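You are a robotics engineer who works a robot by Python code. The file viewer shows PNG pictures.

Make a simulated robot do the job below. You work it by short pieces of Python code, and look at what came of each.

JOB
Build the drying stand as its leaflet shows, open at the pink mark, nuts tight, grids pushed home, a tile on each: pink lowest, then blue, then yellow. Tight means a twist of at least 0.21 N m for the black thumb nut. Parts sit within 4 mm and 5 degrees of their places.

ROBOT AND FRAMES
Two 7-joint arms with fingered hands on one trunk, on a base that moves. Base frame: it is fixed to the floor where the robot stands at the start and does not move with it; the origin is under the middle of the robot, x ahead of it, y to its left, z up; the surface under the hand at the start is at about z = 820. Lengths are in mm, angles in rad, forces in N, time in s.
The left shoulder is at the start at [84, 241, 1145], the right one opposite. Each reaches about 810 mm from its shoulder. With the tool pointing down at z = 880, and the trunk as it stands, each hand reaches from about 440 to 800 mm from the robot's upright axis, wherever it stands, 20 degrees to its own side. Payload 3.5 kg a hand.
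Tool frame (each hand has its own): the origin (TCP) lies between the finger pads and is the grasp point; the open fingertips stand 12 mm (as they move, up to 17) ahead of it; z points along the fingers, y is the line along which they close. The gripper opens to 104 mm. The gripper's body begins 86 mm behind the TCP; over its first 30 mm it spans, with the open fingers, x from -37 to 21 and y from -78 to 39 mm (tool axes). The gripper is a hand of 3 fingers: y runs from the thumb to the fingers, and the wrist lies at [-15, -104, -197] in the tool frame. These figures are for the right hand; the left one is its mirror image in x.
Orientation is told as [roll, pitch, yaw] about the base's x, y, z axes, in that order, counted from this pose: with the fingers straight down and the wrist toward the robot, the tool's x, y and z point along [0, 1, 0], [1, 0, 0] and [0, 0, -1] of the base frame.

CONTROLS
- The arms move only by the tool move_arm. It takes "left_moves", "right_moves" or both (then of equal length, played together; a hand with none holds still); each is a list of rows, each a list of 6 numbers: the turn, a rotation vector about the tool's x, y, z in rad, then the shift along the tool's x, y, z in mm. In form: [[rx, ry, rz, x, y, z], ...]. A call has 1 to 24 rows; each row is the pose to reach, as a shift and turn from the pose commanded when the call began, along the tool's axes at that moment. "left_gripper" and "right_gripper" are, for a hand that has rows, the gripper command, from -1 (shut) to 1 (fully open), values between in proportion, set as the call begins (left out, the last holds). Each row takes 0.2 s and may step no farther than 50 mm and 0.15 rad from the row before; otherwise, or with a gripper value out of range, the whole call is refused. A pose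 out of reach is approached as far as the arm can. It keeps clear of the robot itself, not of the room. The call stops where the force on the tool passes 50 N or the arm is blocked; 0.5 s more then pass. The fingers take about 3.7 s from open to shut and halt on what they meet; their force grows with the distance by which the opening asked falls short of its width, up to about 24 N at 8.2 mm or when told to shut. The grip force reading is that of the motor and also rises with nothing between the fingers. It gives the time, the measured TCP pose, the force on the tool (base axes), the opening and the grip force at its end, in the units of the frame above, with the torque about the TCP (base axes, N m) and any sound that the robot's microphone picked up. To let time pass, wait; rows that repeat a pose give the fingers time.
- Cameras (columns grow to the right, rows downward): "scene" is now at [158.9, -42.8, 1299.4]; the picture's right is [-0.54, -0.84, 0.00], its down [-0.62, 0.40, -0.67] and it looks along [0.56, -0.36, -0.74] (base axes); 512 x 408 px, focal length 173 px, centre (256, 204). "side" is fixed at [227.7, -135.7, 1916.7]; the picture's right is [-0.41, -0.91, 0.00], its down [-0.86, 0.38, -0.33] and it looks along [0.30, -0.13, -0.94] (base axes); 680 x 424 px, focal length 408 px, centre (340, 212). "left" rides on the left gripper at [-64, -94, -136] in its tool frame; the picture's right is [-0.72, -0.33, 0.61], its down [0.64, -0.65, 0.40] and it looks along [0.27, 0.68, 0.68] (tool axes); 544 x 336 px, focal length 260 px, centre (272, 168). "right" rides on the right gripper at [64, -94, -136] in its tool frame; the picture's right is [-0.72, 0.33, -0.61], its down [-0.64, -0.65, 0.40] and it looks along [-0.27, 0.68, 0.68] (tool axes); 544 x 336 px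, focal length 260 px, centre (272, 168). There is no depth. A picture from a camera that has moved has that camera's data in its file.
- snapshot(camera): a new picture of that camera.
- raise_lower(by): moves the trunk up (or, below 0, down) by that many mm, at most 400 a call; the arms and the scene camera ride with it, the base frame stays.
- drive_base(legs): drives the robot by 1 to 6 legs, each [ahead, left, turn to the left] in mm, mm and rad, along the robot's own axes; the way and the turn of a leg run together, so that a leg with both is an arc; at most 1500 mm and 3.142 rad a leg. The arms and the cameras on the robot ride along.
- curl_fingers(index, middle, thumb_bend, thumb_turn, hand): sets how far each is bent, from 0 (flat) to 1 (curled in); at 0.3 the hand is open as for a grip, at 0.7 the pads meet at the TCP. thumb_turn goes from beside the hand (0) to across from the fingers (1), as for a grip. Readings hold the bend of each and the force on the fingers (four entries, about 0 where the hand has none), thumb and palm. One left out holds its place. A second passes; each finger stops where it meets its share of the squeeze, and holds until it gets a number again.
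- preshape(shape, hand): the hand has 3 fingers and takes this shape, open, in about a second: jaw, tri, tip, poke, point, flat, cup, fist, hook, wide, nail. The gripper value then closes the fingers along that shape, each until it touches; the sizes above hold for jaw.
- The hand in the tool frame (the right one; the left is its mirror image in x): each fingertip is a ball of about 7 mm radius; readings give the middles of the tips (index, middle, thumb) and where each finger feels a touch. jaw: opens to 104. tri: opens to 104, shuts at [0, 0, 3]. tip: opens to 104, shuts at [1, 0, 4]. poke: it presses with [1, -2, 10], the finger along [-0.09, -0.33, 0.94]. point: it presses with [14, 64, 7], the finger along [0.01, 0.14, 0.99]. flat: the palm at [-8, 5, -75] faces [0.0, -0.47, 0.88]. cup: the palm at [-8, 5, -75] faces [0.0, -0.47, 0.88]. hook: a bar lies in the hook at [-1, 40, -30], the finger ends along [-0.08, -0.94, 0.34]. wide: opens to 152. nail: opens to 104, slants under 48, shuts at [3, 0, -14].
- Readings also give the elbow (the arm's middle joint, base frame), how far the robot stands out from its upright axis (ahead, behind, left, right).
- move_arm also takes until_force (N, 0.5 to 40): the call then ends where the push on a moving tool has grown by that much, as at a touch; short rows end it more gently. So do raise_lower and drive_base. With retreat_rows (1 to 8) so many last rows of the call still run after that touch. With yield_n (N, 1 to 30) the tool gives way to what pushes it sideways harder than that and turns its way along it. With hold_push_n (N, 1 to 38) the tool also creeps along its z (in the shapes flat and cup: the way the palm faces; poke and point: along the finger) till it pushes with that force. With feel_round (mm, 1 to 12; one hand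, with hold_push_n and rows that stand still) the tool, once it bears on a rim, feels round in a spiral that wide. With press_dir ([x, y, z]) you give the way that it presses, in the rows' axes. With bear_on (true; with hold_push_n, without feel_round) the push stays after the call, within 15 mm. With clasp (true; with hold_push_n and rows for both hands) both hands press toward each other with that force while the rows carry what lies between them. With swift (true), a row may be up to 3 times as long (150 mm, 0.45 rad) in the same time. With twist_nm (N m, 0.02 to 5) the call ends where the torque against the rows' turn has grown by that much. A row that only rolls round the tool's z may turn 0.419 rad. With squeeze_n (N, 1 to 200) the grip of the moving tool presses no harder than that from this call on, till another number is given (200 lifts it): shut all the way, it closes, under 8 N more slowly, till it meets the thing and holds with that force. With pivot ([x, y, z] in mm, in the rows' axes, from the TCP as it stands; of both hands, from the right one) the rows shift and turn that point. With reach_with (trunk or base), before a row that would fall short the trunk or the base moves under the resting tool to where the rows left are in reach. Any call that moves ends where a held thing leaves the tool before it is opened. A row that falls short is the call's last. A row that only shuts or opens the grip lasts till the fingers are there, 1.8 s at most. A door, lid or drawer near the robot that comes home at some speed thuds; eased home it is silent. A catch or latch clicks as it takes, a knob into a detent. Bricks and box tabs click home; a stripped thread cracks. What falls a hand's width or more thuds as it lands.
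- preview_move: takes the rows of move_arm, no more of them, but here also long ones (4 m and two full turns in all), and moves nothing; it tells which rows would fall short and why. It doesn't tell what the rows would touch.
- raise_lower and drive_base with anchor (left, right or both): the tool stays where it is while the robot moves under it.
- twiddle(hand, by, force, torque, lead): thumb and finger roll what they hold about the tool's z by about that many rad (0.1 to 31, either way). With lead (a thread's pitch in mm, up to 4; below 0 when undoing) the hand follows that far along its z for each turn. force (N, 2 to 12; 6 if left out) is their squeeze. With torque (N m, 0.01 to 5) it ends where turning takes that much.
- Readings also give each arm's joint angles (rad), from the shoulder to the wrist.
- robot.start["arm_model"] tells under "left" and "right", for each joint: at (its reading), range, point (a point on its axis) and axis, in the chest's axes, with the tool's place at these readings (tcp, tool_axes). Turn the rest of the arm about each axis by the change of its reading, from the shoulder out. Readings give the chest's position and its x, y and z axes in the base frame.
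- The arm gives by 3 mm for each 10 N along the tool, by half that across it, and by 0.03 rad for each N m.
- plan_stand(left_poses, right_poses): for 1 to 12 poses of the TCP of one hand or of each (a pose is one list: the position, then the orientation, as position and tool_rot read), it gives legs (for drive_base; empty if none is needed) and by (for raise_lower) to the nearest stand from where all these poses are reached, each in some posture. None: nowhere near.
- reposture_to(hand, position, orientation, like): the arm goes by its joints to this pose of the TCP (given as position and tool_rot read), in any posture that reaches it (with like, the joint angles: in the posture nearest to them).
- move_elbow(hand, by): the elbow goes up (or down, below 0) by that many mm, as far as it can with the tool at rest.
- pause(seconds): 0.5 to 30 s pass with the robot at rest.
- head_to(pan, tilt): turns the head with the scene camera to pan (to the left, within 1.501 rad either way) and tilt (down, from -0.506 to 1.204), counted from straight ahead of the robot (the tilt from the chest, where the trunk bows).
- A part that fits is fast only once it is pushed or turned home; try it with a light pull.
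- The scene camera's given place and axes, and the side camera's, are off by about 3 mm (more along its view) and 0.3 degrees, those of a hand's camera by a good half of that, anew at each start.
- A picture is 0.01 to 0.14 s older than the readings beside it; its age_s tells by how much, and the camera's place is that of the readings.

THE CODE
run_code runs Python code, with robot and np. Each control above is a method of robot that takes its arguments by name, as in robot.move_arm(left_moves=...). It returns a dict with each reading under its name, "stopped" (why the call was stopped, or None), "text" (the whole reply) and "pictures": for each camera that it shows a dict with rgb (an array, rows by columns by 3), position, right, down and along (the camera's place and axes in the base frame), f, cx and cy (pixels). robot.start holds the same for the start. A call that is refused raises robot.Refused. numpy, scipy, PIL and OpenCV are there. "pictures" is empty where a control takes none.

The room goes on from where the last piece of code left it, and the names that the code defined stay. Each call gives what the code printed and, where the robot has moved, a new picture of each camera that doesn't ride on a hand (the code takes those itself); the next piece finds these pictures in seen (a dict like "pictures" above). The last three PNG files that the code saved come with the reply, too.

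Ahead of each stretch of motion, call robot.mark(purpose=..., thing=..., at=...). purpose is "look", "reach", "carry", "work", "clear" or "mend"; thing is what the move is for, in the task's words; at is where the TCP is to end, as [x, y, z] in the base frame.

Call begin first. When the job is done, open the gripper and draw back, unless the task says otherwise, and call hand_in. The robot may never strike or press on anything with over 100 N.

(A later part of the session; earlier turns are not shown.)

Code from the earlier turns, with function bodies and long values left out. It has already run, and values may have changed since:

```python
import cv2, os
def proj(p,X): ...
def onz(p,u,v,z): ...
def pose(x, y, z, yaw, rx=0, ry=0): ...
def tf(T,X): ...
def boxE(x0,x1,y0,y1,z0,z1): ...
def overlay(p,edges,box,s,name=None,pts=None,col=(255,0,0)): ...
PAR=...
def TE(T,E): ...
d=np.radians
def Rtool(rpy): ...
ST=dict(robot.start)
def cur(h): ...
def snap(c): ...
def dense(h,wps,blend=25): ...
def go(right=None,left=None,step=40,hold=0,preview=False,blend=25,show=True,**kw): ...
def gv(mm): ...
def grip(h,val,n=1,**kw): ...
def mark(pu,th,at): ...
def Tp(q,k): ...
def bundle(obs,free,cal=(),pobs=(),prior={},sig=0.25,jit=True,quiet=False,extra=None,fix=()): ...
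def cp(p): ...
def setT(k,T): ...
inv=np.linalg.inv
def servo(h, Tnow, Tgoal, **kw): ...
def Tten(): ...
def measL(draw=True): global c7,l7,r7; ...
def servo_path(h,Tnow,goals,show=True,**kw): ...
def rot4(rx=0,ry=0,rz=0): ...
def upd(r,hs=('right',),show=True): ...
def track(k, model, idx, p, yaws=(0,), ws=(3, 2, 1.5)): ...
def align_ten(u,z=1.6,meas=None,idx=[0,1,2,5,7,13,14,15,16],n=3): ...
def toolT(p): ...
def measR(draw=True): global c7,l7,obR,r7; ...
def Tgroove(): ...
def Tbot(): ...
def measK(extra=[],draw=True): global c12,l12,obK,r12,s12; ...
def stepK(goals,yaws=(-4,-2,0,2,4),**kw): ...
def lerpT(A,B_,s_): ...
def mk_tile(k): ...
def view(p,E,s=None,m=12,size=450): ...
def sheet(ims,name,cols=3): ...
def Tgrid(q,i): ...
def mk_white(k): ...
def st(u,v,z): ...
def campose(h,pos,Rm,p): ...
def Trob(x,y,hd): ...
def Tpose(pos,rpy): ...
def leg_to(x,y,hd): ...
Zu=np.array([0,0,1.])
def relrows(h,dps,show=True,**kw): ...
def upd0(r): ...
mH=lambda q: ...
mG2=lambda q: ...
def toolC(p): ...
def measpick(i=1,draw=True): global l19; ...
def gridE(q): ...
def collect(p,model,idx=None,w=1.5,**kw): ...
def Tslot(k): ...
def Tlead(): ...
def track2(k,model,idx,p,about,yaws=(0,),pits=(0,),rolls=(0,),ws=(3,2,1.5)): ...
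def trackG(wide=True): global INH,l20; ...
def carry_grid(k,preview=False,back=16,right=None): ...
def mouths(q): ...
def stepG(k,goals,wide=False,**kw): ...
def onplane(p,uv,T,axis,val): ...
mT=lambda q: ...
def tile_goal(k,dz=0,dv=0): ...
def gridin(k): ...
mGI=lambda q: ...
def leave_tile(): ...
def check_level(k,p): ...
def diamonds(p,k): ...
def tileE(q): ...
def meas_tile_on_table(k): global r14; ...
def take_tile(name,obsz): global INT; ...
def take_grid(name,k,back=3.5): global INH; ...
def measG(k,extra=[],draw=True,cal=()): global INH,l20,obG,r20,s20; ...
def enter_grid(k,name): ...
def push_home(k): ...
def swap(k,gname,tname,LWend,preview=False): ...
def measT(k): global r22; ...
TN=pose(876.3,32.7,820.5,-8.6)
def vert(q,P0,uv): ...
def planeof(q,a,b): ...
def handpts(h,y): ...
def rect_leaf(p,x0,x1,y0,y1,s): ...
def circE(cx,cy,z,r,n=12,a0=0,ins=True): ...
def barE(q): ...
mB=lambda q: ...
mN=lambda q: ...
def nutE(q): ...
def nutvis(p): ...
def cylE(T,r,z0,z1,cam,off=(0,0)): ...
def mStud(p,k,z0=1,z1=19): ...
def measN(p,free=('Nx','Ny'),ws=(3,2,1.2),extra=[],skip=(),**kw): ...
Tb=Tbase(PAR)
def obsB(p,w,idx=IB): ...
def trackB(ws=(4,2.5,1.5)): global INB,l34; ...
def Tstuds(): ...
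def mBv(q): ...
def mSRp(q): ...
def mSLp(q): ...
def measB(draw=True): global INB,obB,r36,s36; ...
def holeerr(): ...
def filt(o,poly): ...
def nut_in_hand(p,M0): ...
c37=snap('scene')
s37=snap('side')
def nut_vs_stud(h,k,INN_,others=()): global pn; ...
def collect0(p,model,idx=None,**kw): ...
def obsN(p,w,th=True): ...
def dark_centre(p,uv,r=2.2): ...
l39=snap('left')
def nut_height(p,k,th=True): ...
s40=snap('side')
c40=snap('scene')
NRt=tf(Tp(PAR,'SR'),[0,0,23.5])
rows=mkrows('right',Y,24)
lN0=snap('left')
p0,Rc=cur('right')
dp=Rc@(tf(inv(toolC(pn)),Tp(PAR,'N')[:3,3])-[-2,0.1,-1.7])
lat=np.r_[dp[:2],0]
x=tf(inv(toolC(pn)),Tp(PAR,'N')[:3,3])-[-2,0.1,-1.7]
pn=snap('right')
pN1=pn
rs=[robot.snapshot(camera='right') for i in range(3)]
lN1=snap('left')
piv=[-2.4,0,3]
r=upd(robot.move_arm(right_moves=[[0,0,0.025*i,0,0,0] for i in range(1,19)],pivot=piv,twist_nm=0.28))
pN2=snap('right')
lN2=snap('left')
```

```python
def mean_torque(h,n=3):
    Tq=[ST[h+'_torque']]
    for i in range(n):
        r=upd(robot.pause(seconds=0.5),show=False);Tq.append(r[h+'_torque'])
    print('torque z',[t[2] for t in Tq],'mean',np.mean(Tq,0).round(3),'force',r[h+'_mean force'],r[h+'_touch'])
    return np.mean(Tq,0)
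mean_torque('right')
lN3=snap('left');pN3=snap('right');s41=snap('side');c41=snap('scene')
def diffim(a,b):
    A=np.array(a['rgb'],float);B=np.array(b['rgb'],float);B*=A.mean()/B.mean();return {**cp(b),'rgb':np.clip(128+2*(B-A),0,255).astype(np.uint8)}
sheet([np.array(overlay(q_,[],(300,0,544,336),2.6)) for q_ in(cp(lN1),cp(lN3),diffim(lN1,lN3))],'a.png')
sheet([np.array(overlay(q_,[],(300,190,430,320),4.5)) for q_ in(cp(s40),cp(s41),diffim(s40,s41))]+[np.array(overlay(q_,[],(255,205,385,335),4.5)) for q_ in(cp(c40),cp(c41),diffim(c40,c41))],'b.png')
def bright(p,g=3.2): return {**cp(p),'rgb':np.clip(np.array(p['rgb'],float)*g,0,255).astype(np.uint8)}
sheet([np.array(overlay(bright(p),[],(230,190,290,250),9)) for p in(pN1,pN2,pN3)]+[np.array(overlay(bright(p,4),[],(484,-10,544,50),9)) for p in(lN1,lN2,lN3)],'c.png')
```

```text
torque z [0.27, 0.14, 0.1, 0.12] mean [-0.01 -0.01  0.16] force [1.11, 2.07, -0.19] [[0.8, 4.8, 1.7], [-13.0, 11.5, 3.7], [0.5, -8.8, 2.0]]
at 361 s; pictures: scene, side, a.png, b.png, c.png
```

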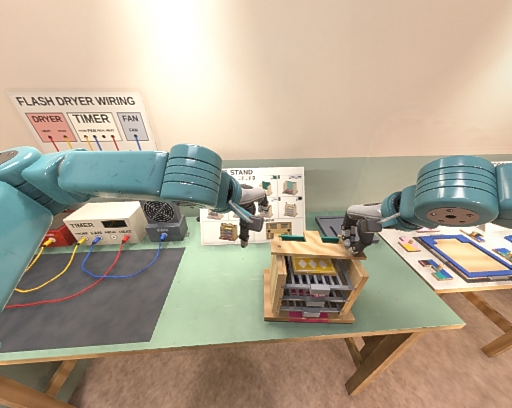

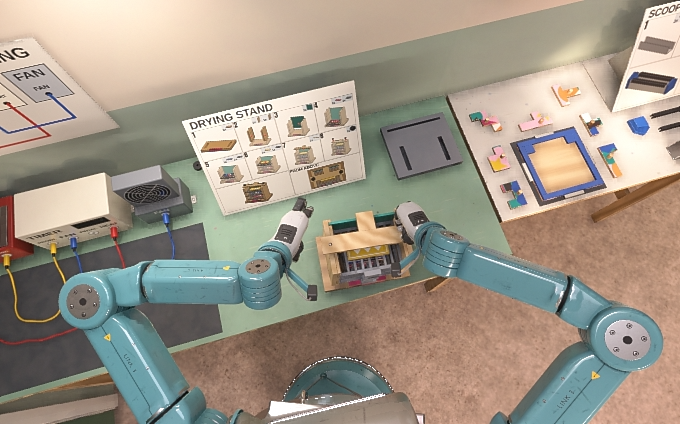

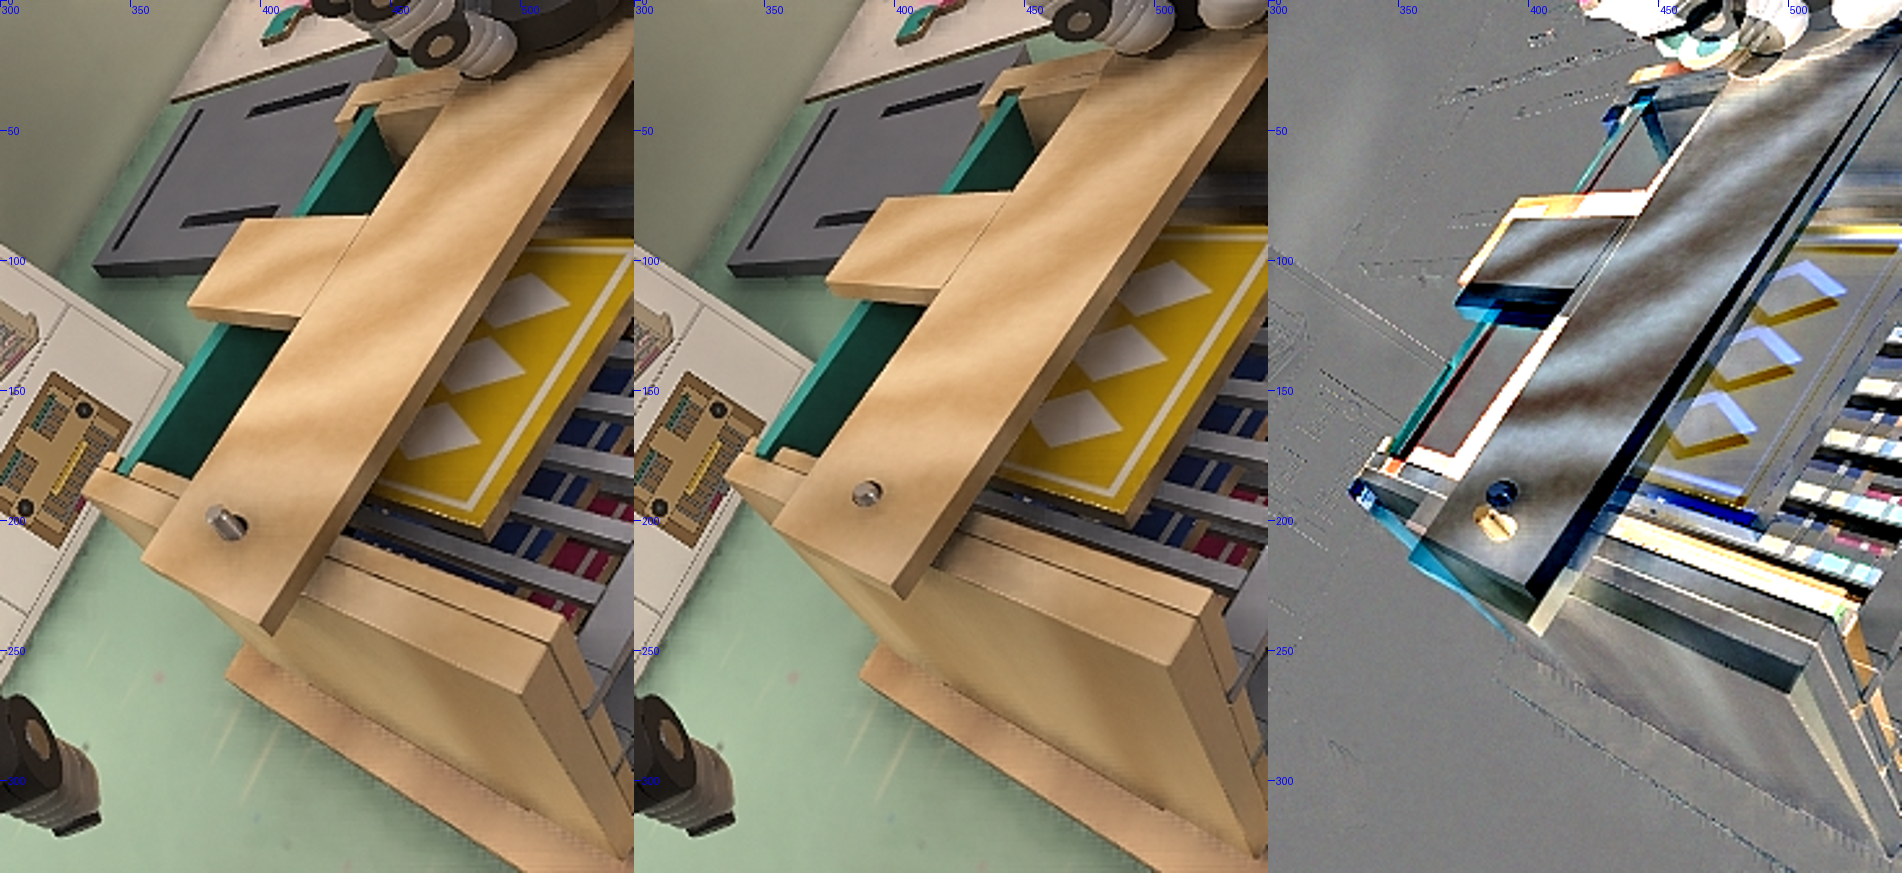

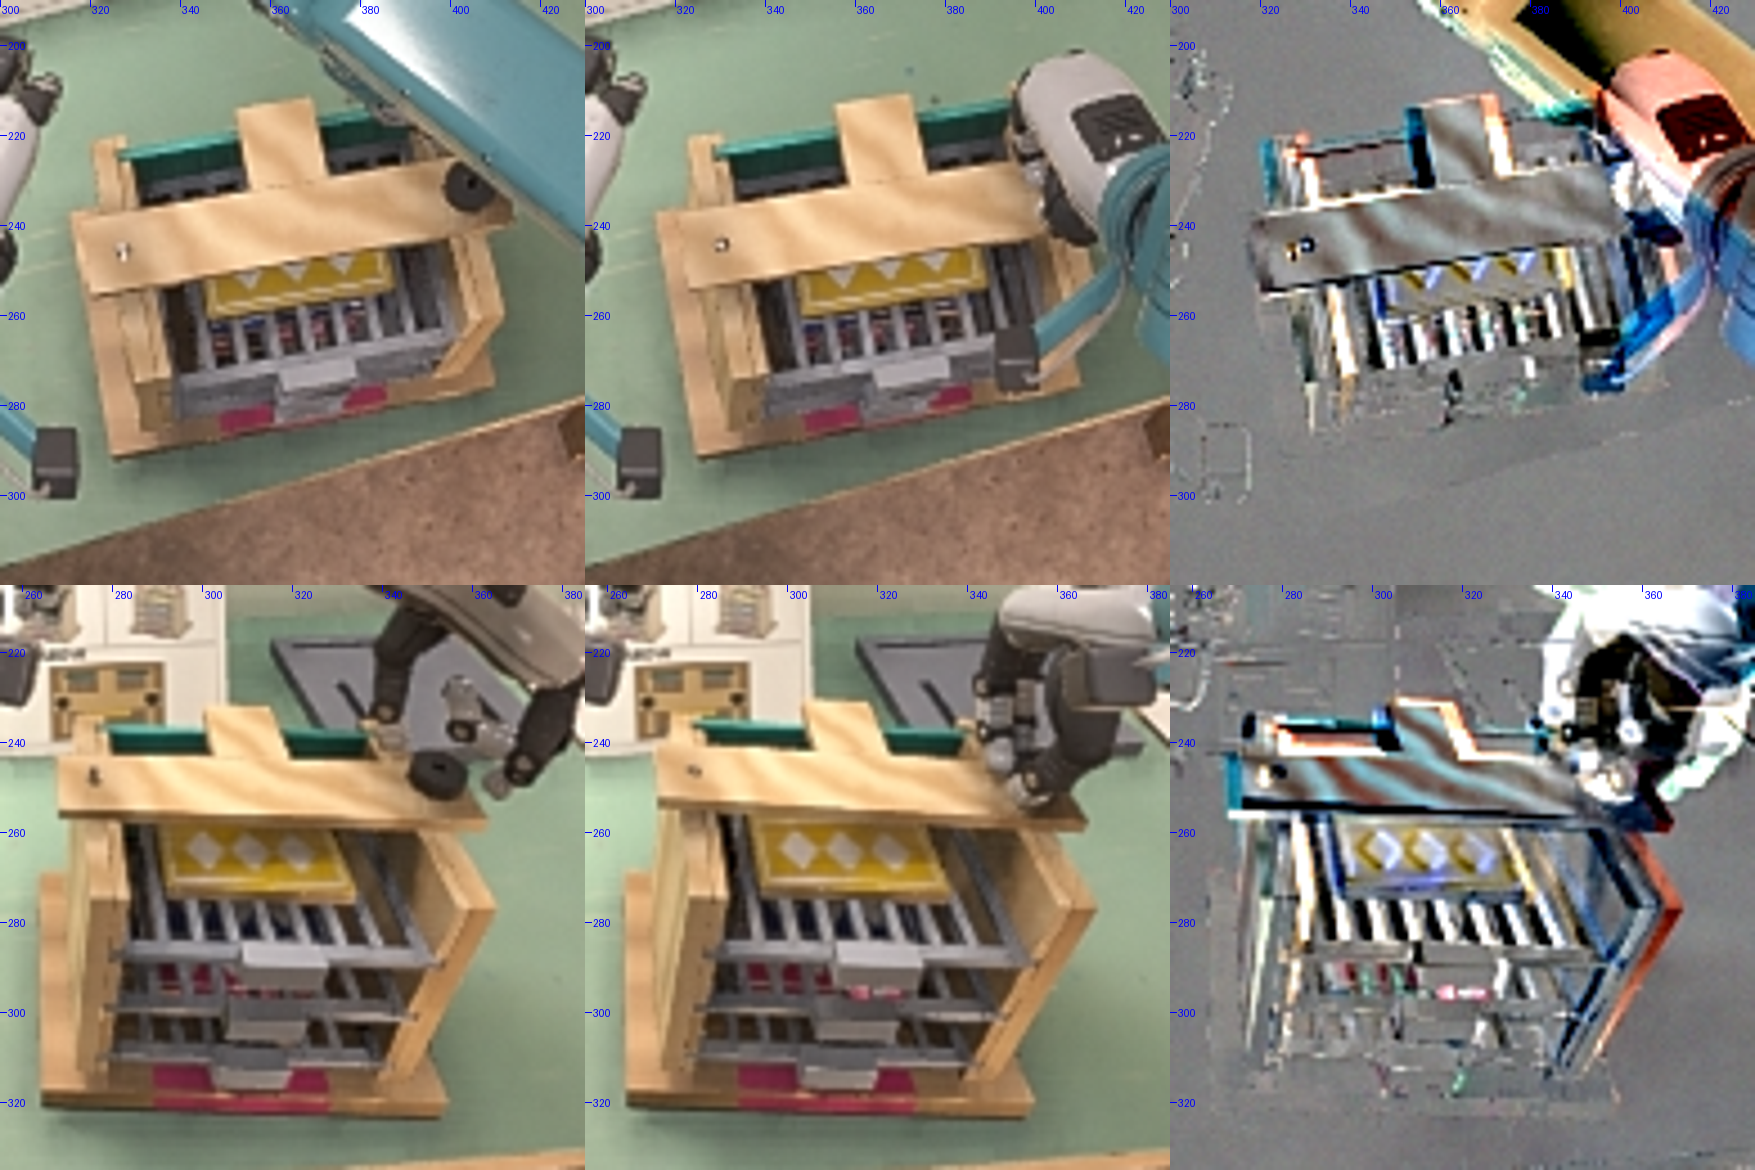

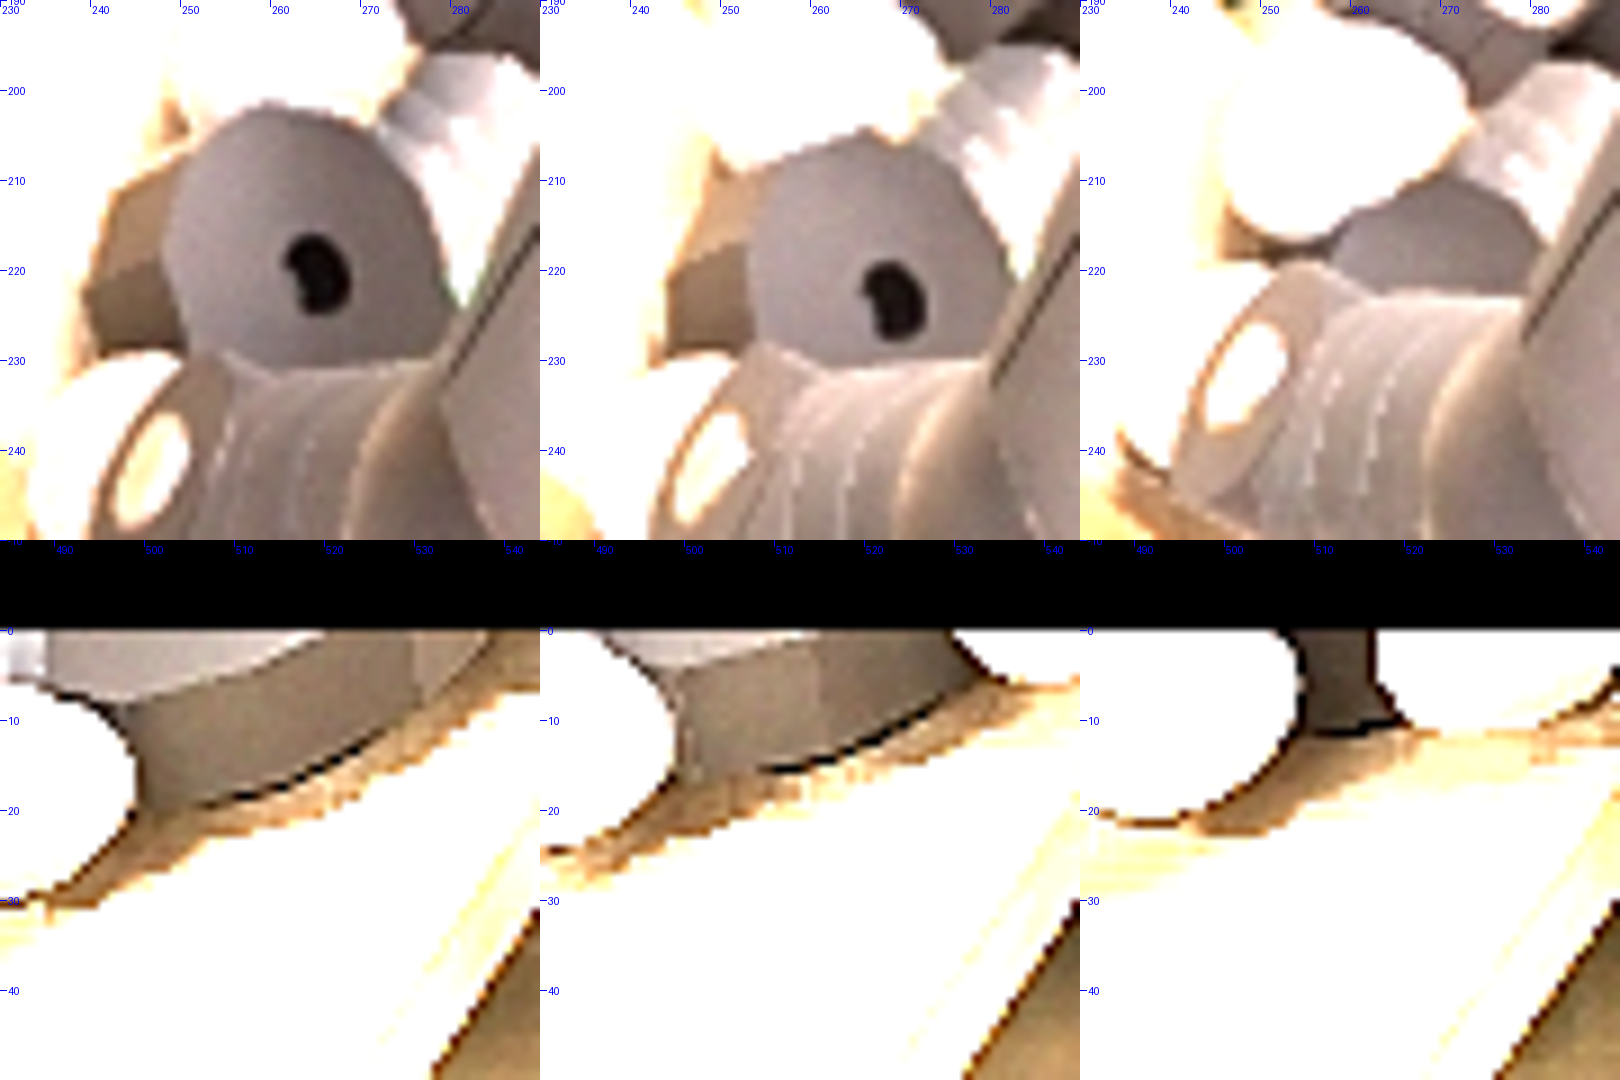

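```python
mark('mend','black thumb nut',ST['right_position'])
grip('right',gv(38))
lN4=snap('left');pN4=snap('right');s42=snap('side');c42=snap('scene')
sheet([np.array(overlay(q_,[],(300,0,544,336),2.6)) for q_ in(cp(l39),cp(lN4),diffim(l39,lN4))],'a.png')
sheet([np.array(overlay(q_,[],(300,190,430,320),4.5)) for q_ in(cp(s37),cp(s42),diffim(s37,s42))]+[np.array(overlay(q_,[],(255,205,385,335),4.5)) for q_ in(cp(c37),cp(c42),diffim(c37,c42))],'b.png')
sheet([np.array(overlay(bright(p),[],(230,190,290,250),9)) for p in(pN1,pN2,pN4)]+[np.array(overlay(bright(p,4),[],(484,-10,544,50),9)) for p in(lN0,lN2,lN4)],'c.png')
```

```text
t 363.0 stopped: None {'left_mean force': [0.07, -0.01, 0.05], 'right_mean force': [0.48, 0.95, -0.15]}
right [407.8, -375.3, 1025.3] [  0.06  -0.17 -10.71] F [0.6, -0.4, -0.3] T [0.0, 0.0, 0.05] gap 38.8 grip 0.1 ff [0.0, 0.0, 0.0, 0.0, 0.0, 0.0] q [ 2.27  0.65 -1.94  2.    1.34 -1.03  1.14]
at 363 s; pictures: scene, side, a.png, b.png, c.png
```

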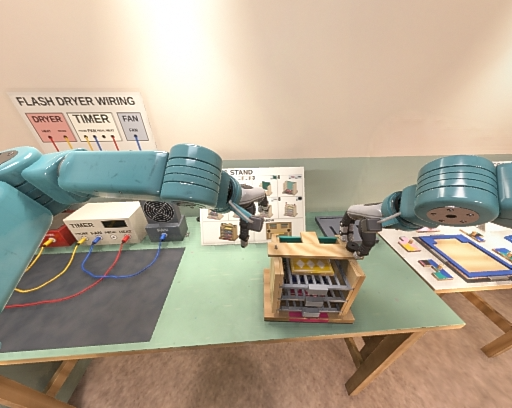

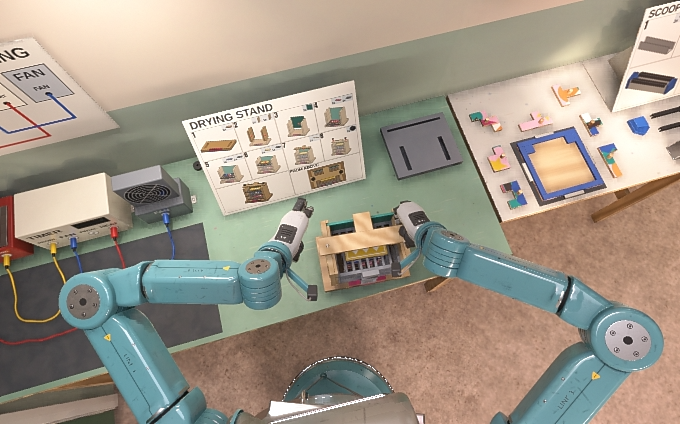

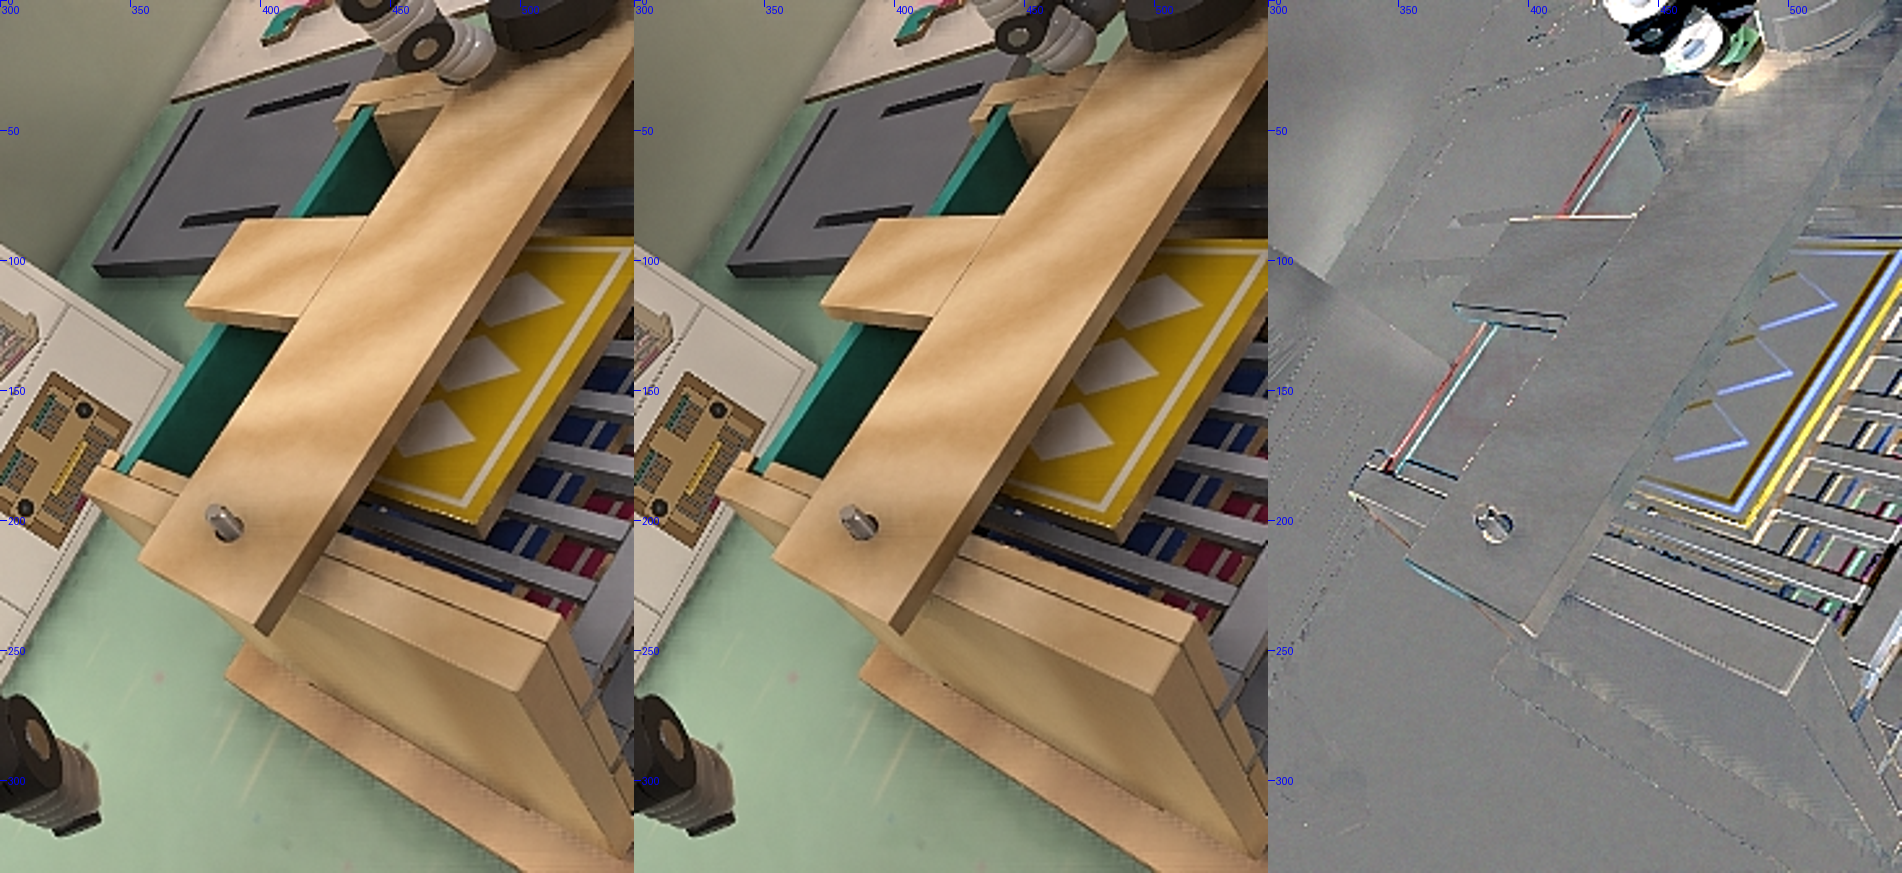

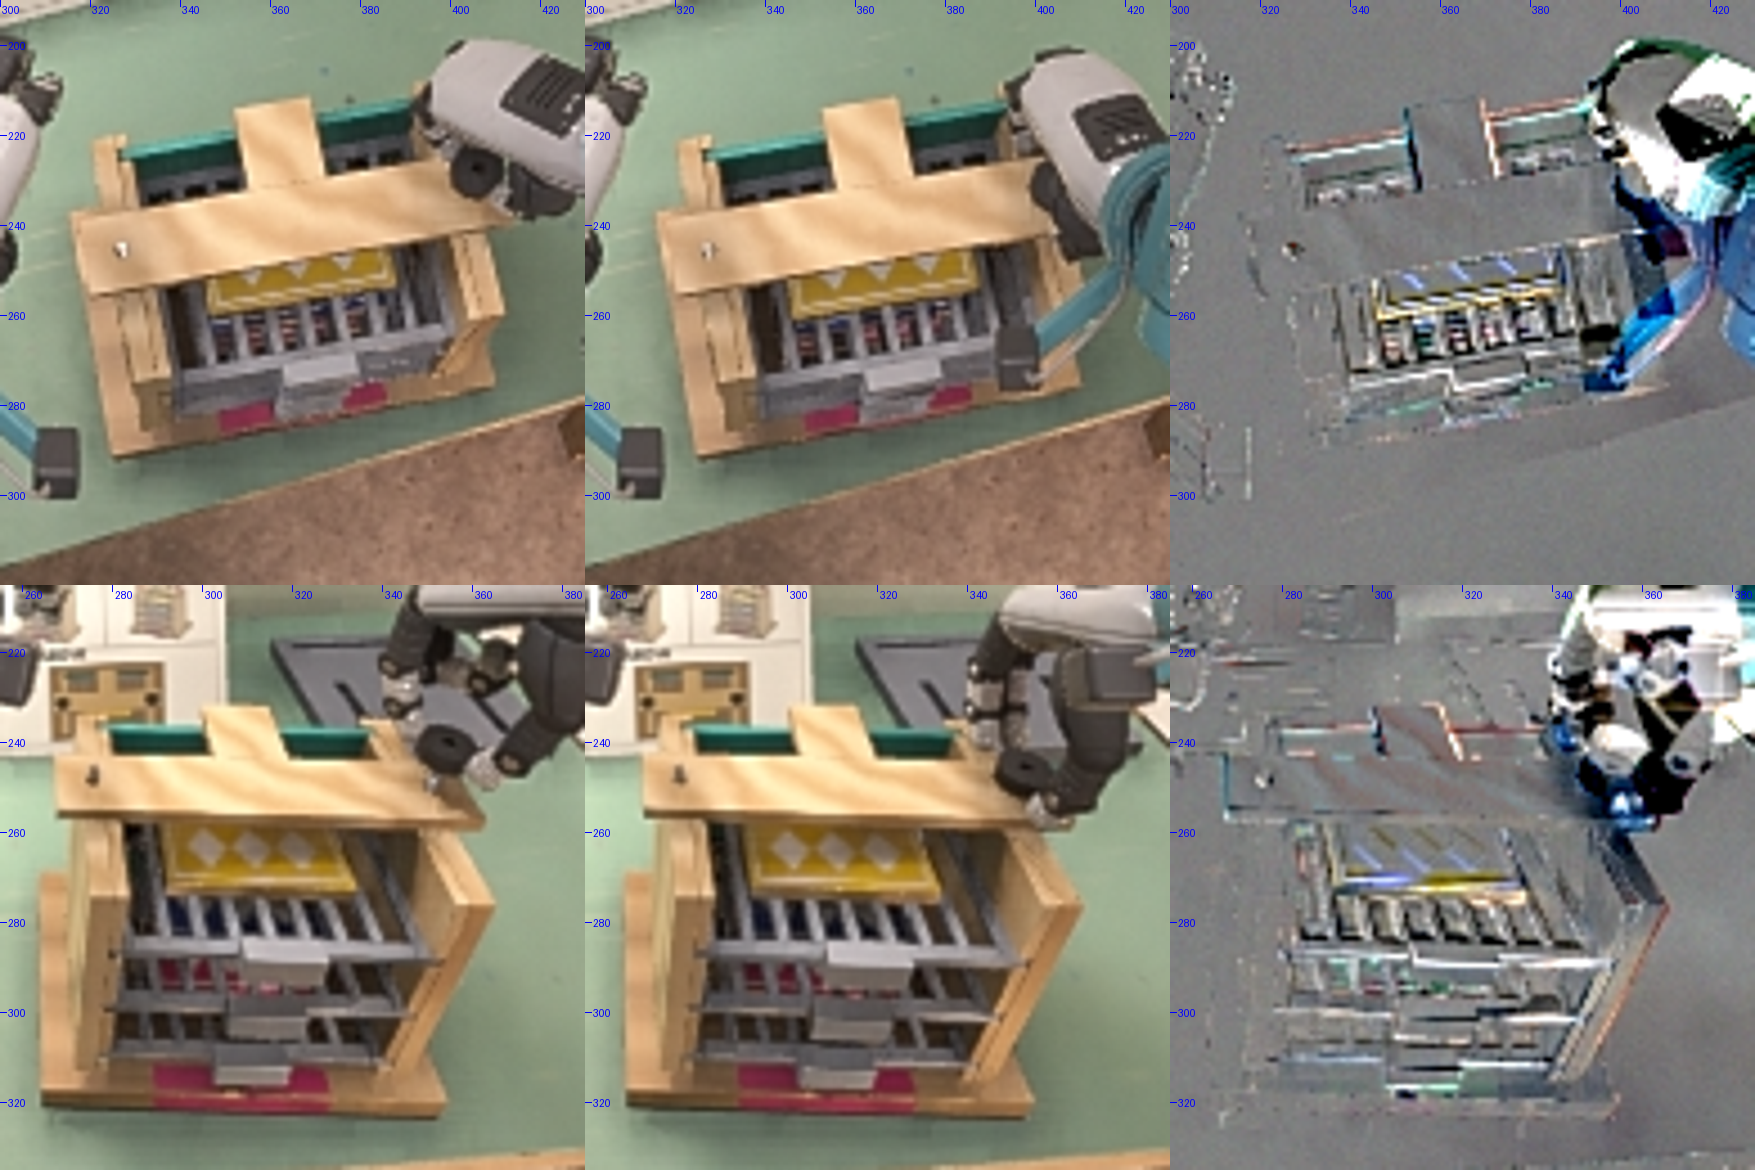

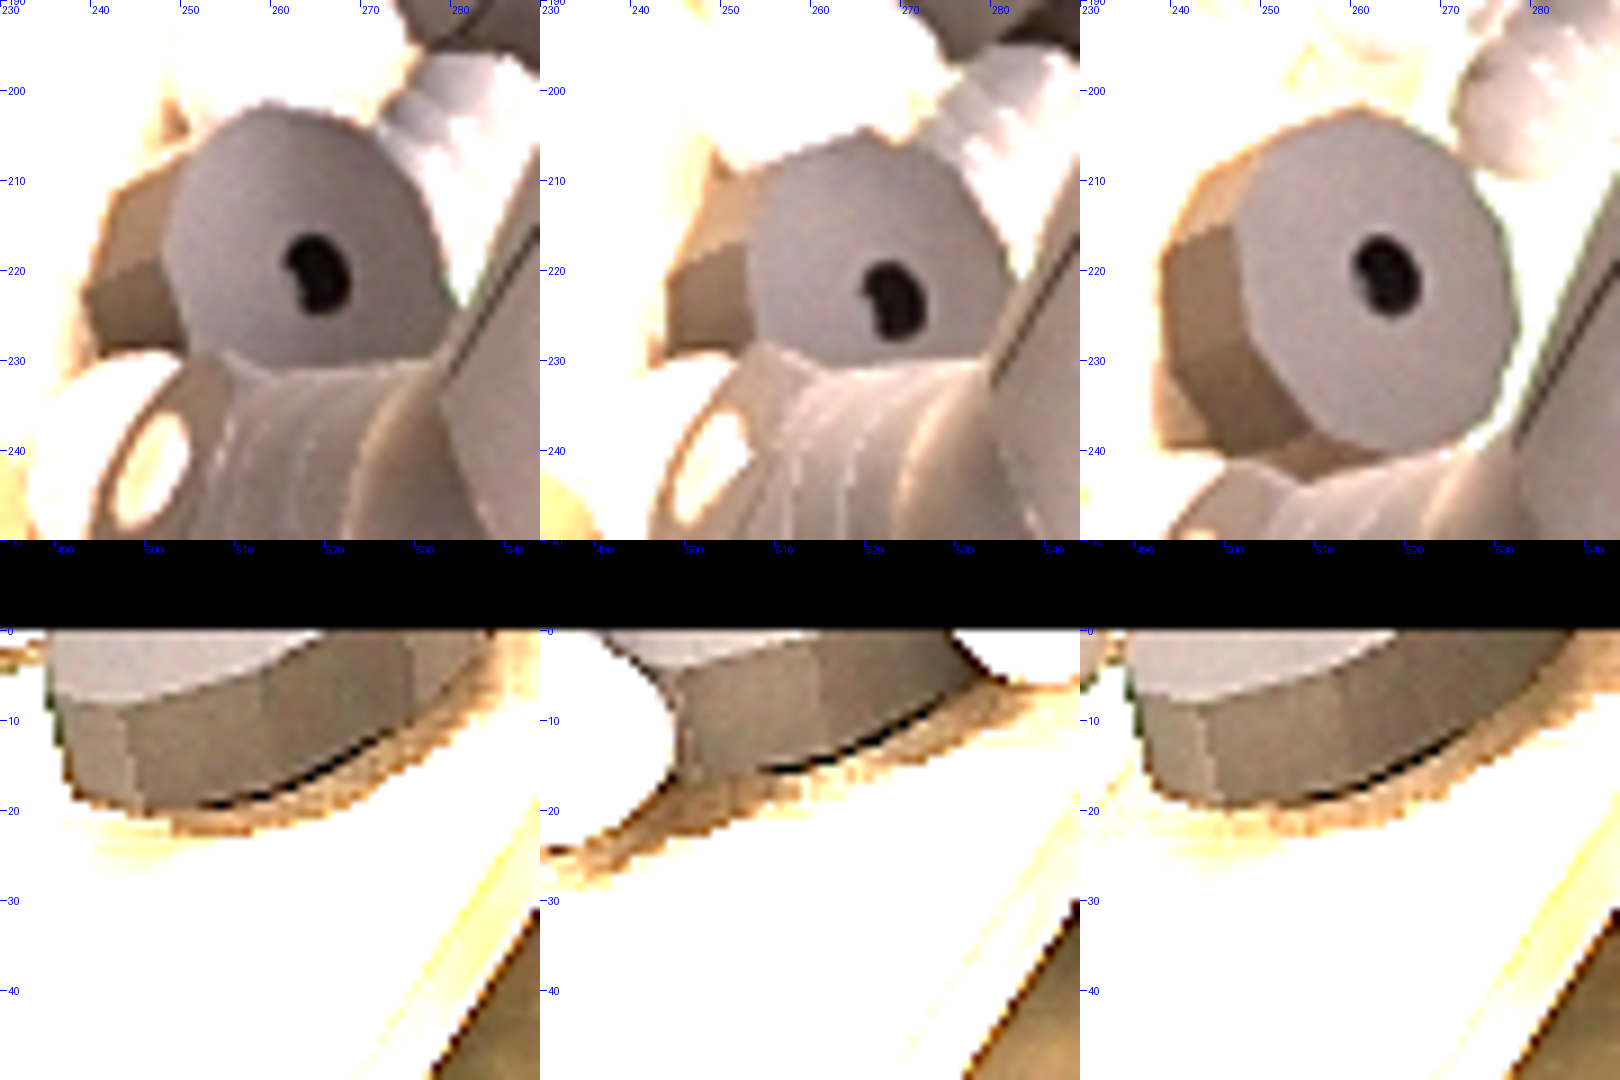

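```python
s43=snap('side');uv=dark_centre(s43,(197.3,165),1.6);NF=onz(cp(s43),*uv,835.8);print(uv,NF,tf(inv(TN),NF))
def boxd(x,lo,hi): return np.linalg.norm(np.maximum(0,np.maximum(np.array(lo)-x,x-np.array(hi))))
WP=np.float32([[-173,0],[-22,266],[-15,266],[-15,0]])
def obst(X):
    x=tf(inv(TN),X);dw=max(0,-cv2.pointPolygonTest(WP,(float(x[1]),float(x[2])),True))
    xs=tf(inv(Tb),X)
    return dict(wedge=np.hypot(dw,max(0,44.5-x[0])),fanbase=boxd(x,[-165,-139,0],[-38,-61,75]),fan=boxd(x,[-163,-116,75],[-45,-76,189]),wall=35-x[1],stand=boxd(xs,[-110,-66,-20],[110,66,182]))
HS=[((-6,83,-13),8),((11,83,-13),8),((-6,62,-55),14),((13,62,-55),14),((0,-83,-13),9),((0,-55,-55),22),((3,20,-85),25),((7,-20,-105),30),((7,-55,-105),30),((9,-65,-125),31),((12,-82,-155),33),((15,-104,-197),52),((-68,-103,-145),25)]
def clear_path(Y,S=HS):
    out={}
    for y in Y:
        Rm=y[3:].reshape(3,3)
        for i,(c,r_) in enumerate(S):
            for k,v in obst(y[:3]+Rm@np.array(c,float)).items():
                if v-r_<out.get(k,(1e9,))[0]: out[k]=(round(float(v-r_)),i)
    return out
RK=Rtool([d(4),0,d(-8.6)]);print('wrist',TN[:3,:3].T@RK@[15,-104,-197])
LW=[(tf(TN,[130,-335,165]),[d(2),-d(5),d(-22)]),(tf(TN,[6,-295,70]),RK),(tf(TN,[2,-190,28]),None)]
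print(clear_path(dense('left',LW)[::5]))
print(clear_path(dense('left',LW+[(tf(TN,[3,-62,18]),None),(tf(TN,[3,-62,-4]),None)],5)[::5]))
q0,_=cur('right');Rw=Rtool([0,0,d(8)]);Pw=np.array(st(125,-20,1060));RW=[(q0+[0,0,32],None),(Pw,Rw)]
print(proj(campose('right',Pw,Rw,pn),[st(-90,0,1045),st(-110,20,1010),st(-110,-20,1010)]))
go(left=LW,right=RW,preview=True)
go(left=LW+[(tf(TN,[3,-62,18]),None),(tf(TN,[3,-62,-4]),None)],preview=True)
```

```text
[197.55 165.07] [872.9   31.18 835.8 ] [ 2.01 -3.14 15.3 ]
wrist [  -1.22 -104.    197.57]
{'wedge': (19, 2), 'fanbase': (19, 3), 'fan': (27, 3), 'wall': (137, 1), 'stand': (57, 0)}
{'wedge': (11, 7), 'fanbase': (18, 3), 'fan': (17, 11), 'wall': (6, 1), 'stand': (57, 0)}
[[113.09 -23.14]
 [115.8   -3.13]
 [ 65.5   -8.77]]
13 every row is in reach
left fingertips at the last pose, as now bent (base frame): [[742.0, 44.0, 843.0], [745.0, 62.0, 845.0], [634.0, 67.0, 846.0]]
right fingertips at the last pose, as now bent (base frame): [[407.0, -400.0, 1056.0], [408.0, -417.0, 1056.0], [354.0, -412.0, 1057.0]]
16 every row is in reach
left fingertips at the last pose, as now bent (base frame): [[869.0, 24.0, 811.0], [871.0, 41.0, 812.0], [760.0, 47.0, 814.0]]
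at 363 s; pictures: scene, side
```

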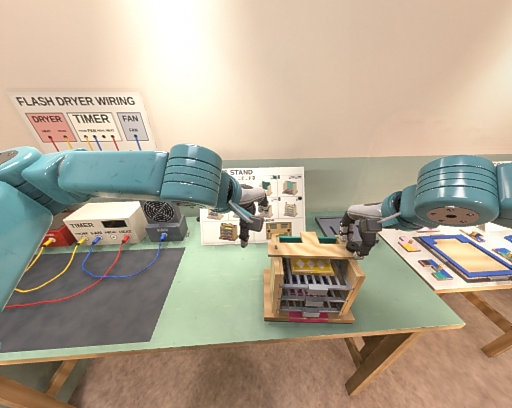

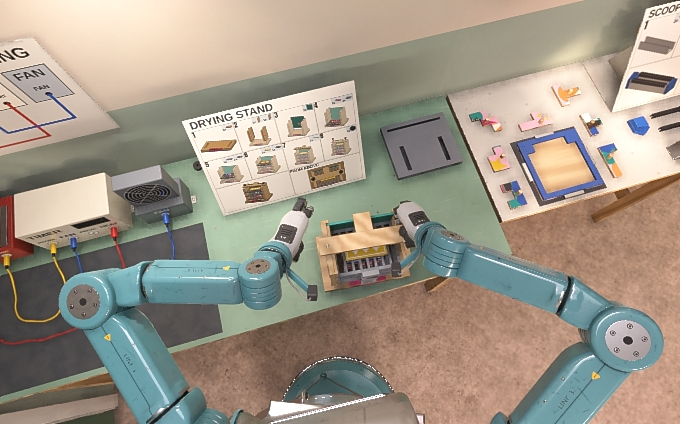

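```python
Rw=Rtool([0,-d(8),d(18)]);Pw=np.array(st(120,-25,1058));RW=[(q0+[0,0,32],None),(Pw,Rw)]
print(proj(campose('right',Pw,Rw,pn),[st(-90,0,1045),st(-110,20,1010),st(-110,-20,1010)]))
mark('reach','black thumb nut',tf(TN,[3,-62,-4]))
upd(robot.preshape(shape='wide',hand='left'),('left',));print(ST['left_fingertips'])
go(left=LW,right=RW,step=26,blend=20)
print(ST['left_fingertips'],ST['left_bend'],ST['left_elbow'])
l44=snap('left');s44=snap('side');c44=snap('scene');r44=snap('right')
setT('N',pose(*NF,0))
OB=TE(TN,boxE(-165,-38,-138,-61.7,0,75)+boxE(-162,-45.4,-115.7,-76.7,75,188.7)+[((45.5,-172,0),(44.6,-22,265)),((45.5,-172,0),(45.5,-22,0)),((-100,35,0),(100,35,0))])
overlay(cp(l44),mN(PAR)+OB,(100,0,400,300),3.6,'a.png');overlay(cp(r44),[],(0,0,544,336),2.2,'b.png')
```

```text
[[160.1   12.24]
 [156.44  31.42]
 [117.01  20.75]]
t 363.9 stopped: None {}
left [485.0, -160.4, 1063.6] [ -0.23 -12.15 -37.76] F [-0.3, -0.3, 0.1] T [0.02, -0.02, 0.02] gap 148.6 grip 0.1 ff [0.0, 0.1, 0.1, 0.1, 0.0, 0.1] q [ 2.01  0.79 -1.51  2.3   1.04 -1.45  1.38]
[[-6.1, 82.1, -13.2], [10.8, 79.6, -10.5], [-1.1, -83.0, -14.0]]
t 368.0 stopped: None {}
right [376.8, -404.2, 1058.4] [-0.17 -7.62 17.93] F [0.4, -0.4, -0.1] T [0.01, -0.01, 0.0] gap 38.8 grip 0.1 ff [0.1, 0.0, 0.0, 0.1, 0.0, 0.1] q [ 2.22  0.96 -1.83  2.02  1.66 -0.82  0.29]
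left [688.4, 58.8, 848.7] [ 3.95  0.4  -8.59] F [0.0, -0.3, -1.1] T [-0.04, 0.02, -0.02] gap 151.6 grip 0.0 ff [0.0, 0.1, 0.1, 0.0, 0.0, 0.0] q [ 1.65  1.16 -1.78  1.75  0.83 -1.03  1.2 ]
[[-6.5, 83.3, -13.5], [10.6, 83.7, -13.5], [0.5, -84.3, -15.2]] [0.14, 0.16, 0.0, 1.0] [442.8, 299.6, 1126.5]
at 368 s; pictures: scene, side, a.png, b.png
```

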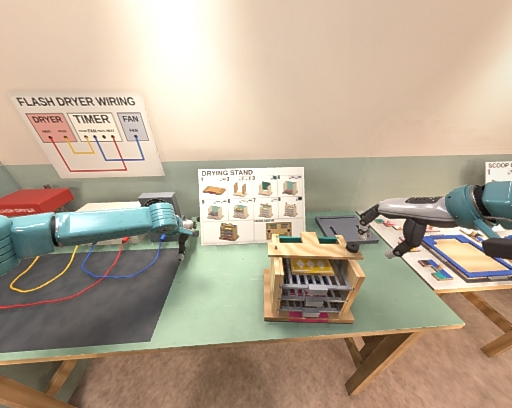

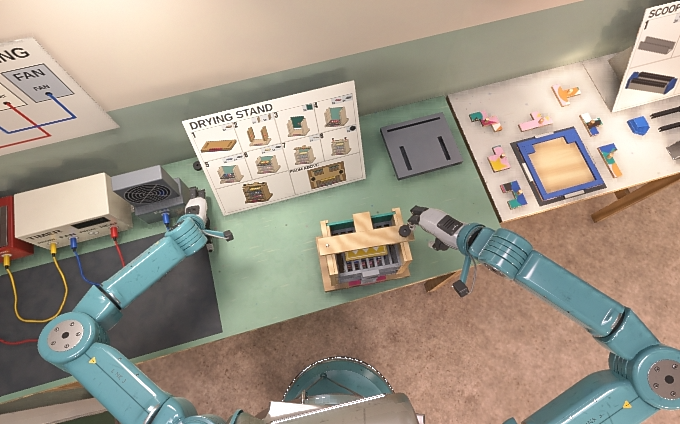

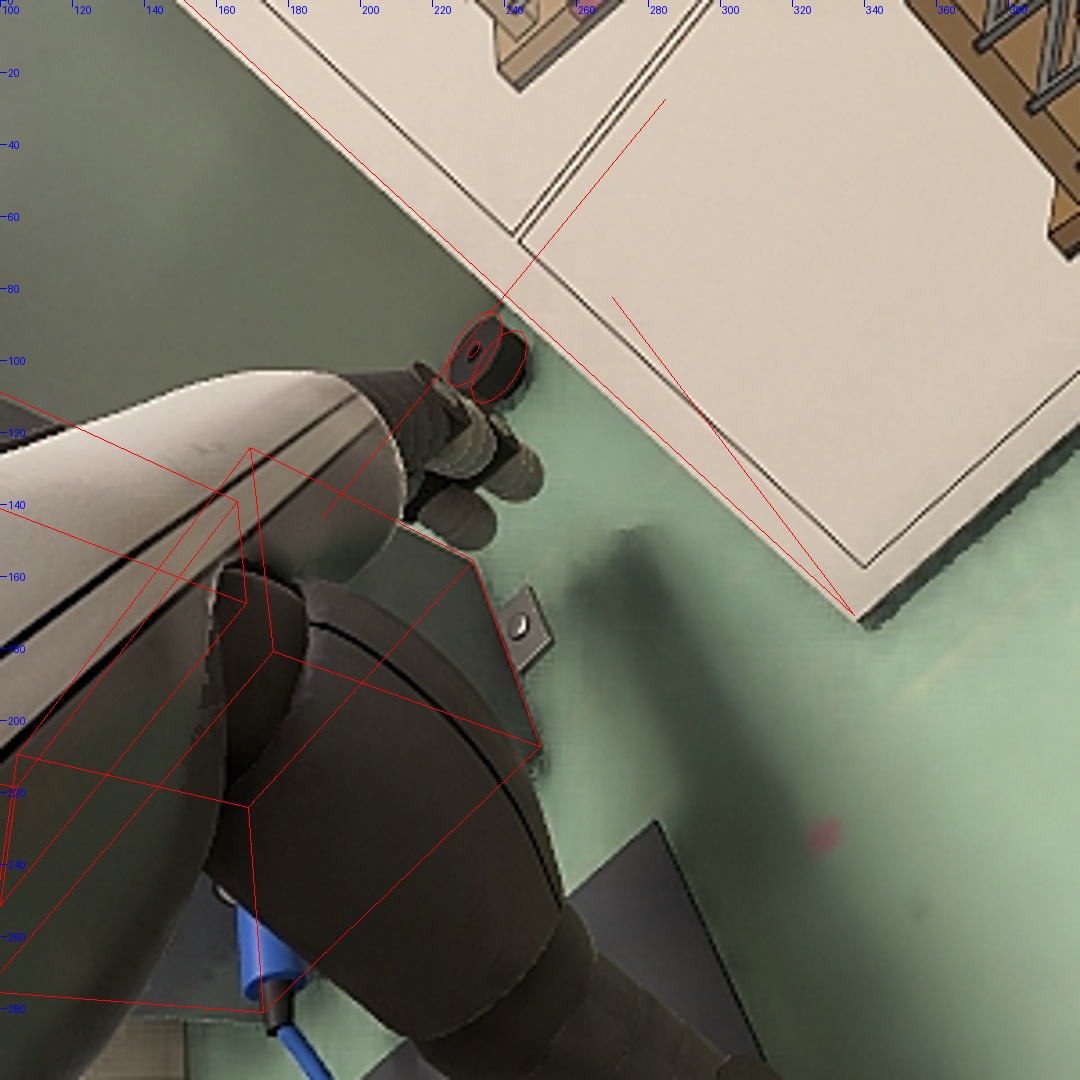

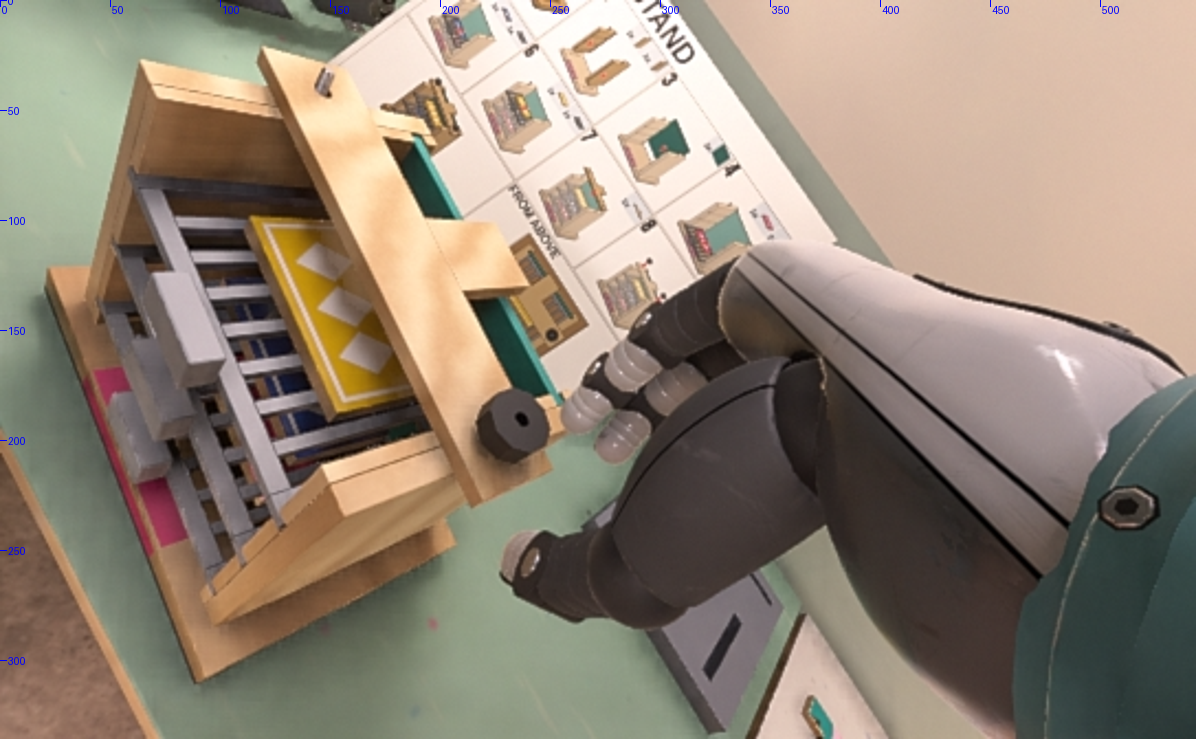

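```python
def measNF(p,ws=(3,2,1.2)):
    for w in ws: bundle(obsN(p,w,False),['Nx','Ny'],jit=False,quiet=True)
    X=Tp(PAR,'N')[:3,3];print('nut',tf(inv(TN),X),'in tool',tf(inv(toolT(p)),X),'TCP',tf(inv(TN),toolT(p)[:3,3]));return X
NF=measNF(l44,(1.5,1.2))
im0=np.array(overlay(bright(l44,2),mN(PAR),(205,70,265,130),10))
nf=tf(inv(TN),NF)
go(left=[(tf(TN,[nf[0]+1.3,-78,20]),RK)],step=18)
l45=snap('left');s45=snap('side')
c=proj(cp(l45),NF).astype(int);box=(int(c[0]-30),int(c[1]-30),int(c[0]+30),int(c[1]+30))
sheet([im0,np.array(overlay(bright(l45,2),mN(PAR)+OB,box,10))],'a.png',cols=2)
overlay(cp(s45),[],(130,140,260,270),7,'b.png');overlay(cp(l45),OB[-3:],(0,0,544,336),2,'c.png')
print(ST['left_elbow'])
```

```text
nut [ 1.73 -5.75 15.3 ] in tool [  1.28 184.52  10.24] TCP [   3.02 -190.24   26.08]
t 369.9 stopped: None {}
left [799.5, 41.2, 840.6] [ 3.9  -0.06 -8.71] F [-0.2, -0.4, -0.7] T [0.02, 0.04, 0.01] gap 151.6 grip 0.1 ff [0.0, 0.0, 0.1, 0.0, 0.0, 0.0] q [ 1.62  0.85 -1.75  1.09  1.09 -0.83  0.83]
[479.3, 217.3, 1112.7]
at 370 s; pictures: scene, side, a.png, b.png, c.png
```

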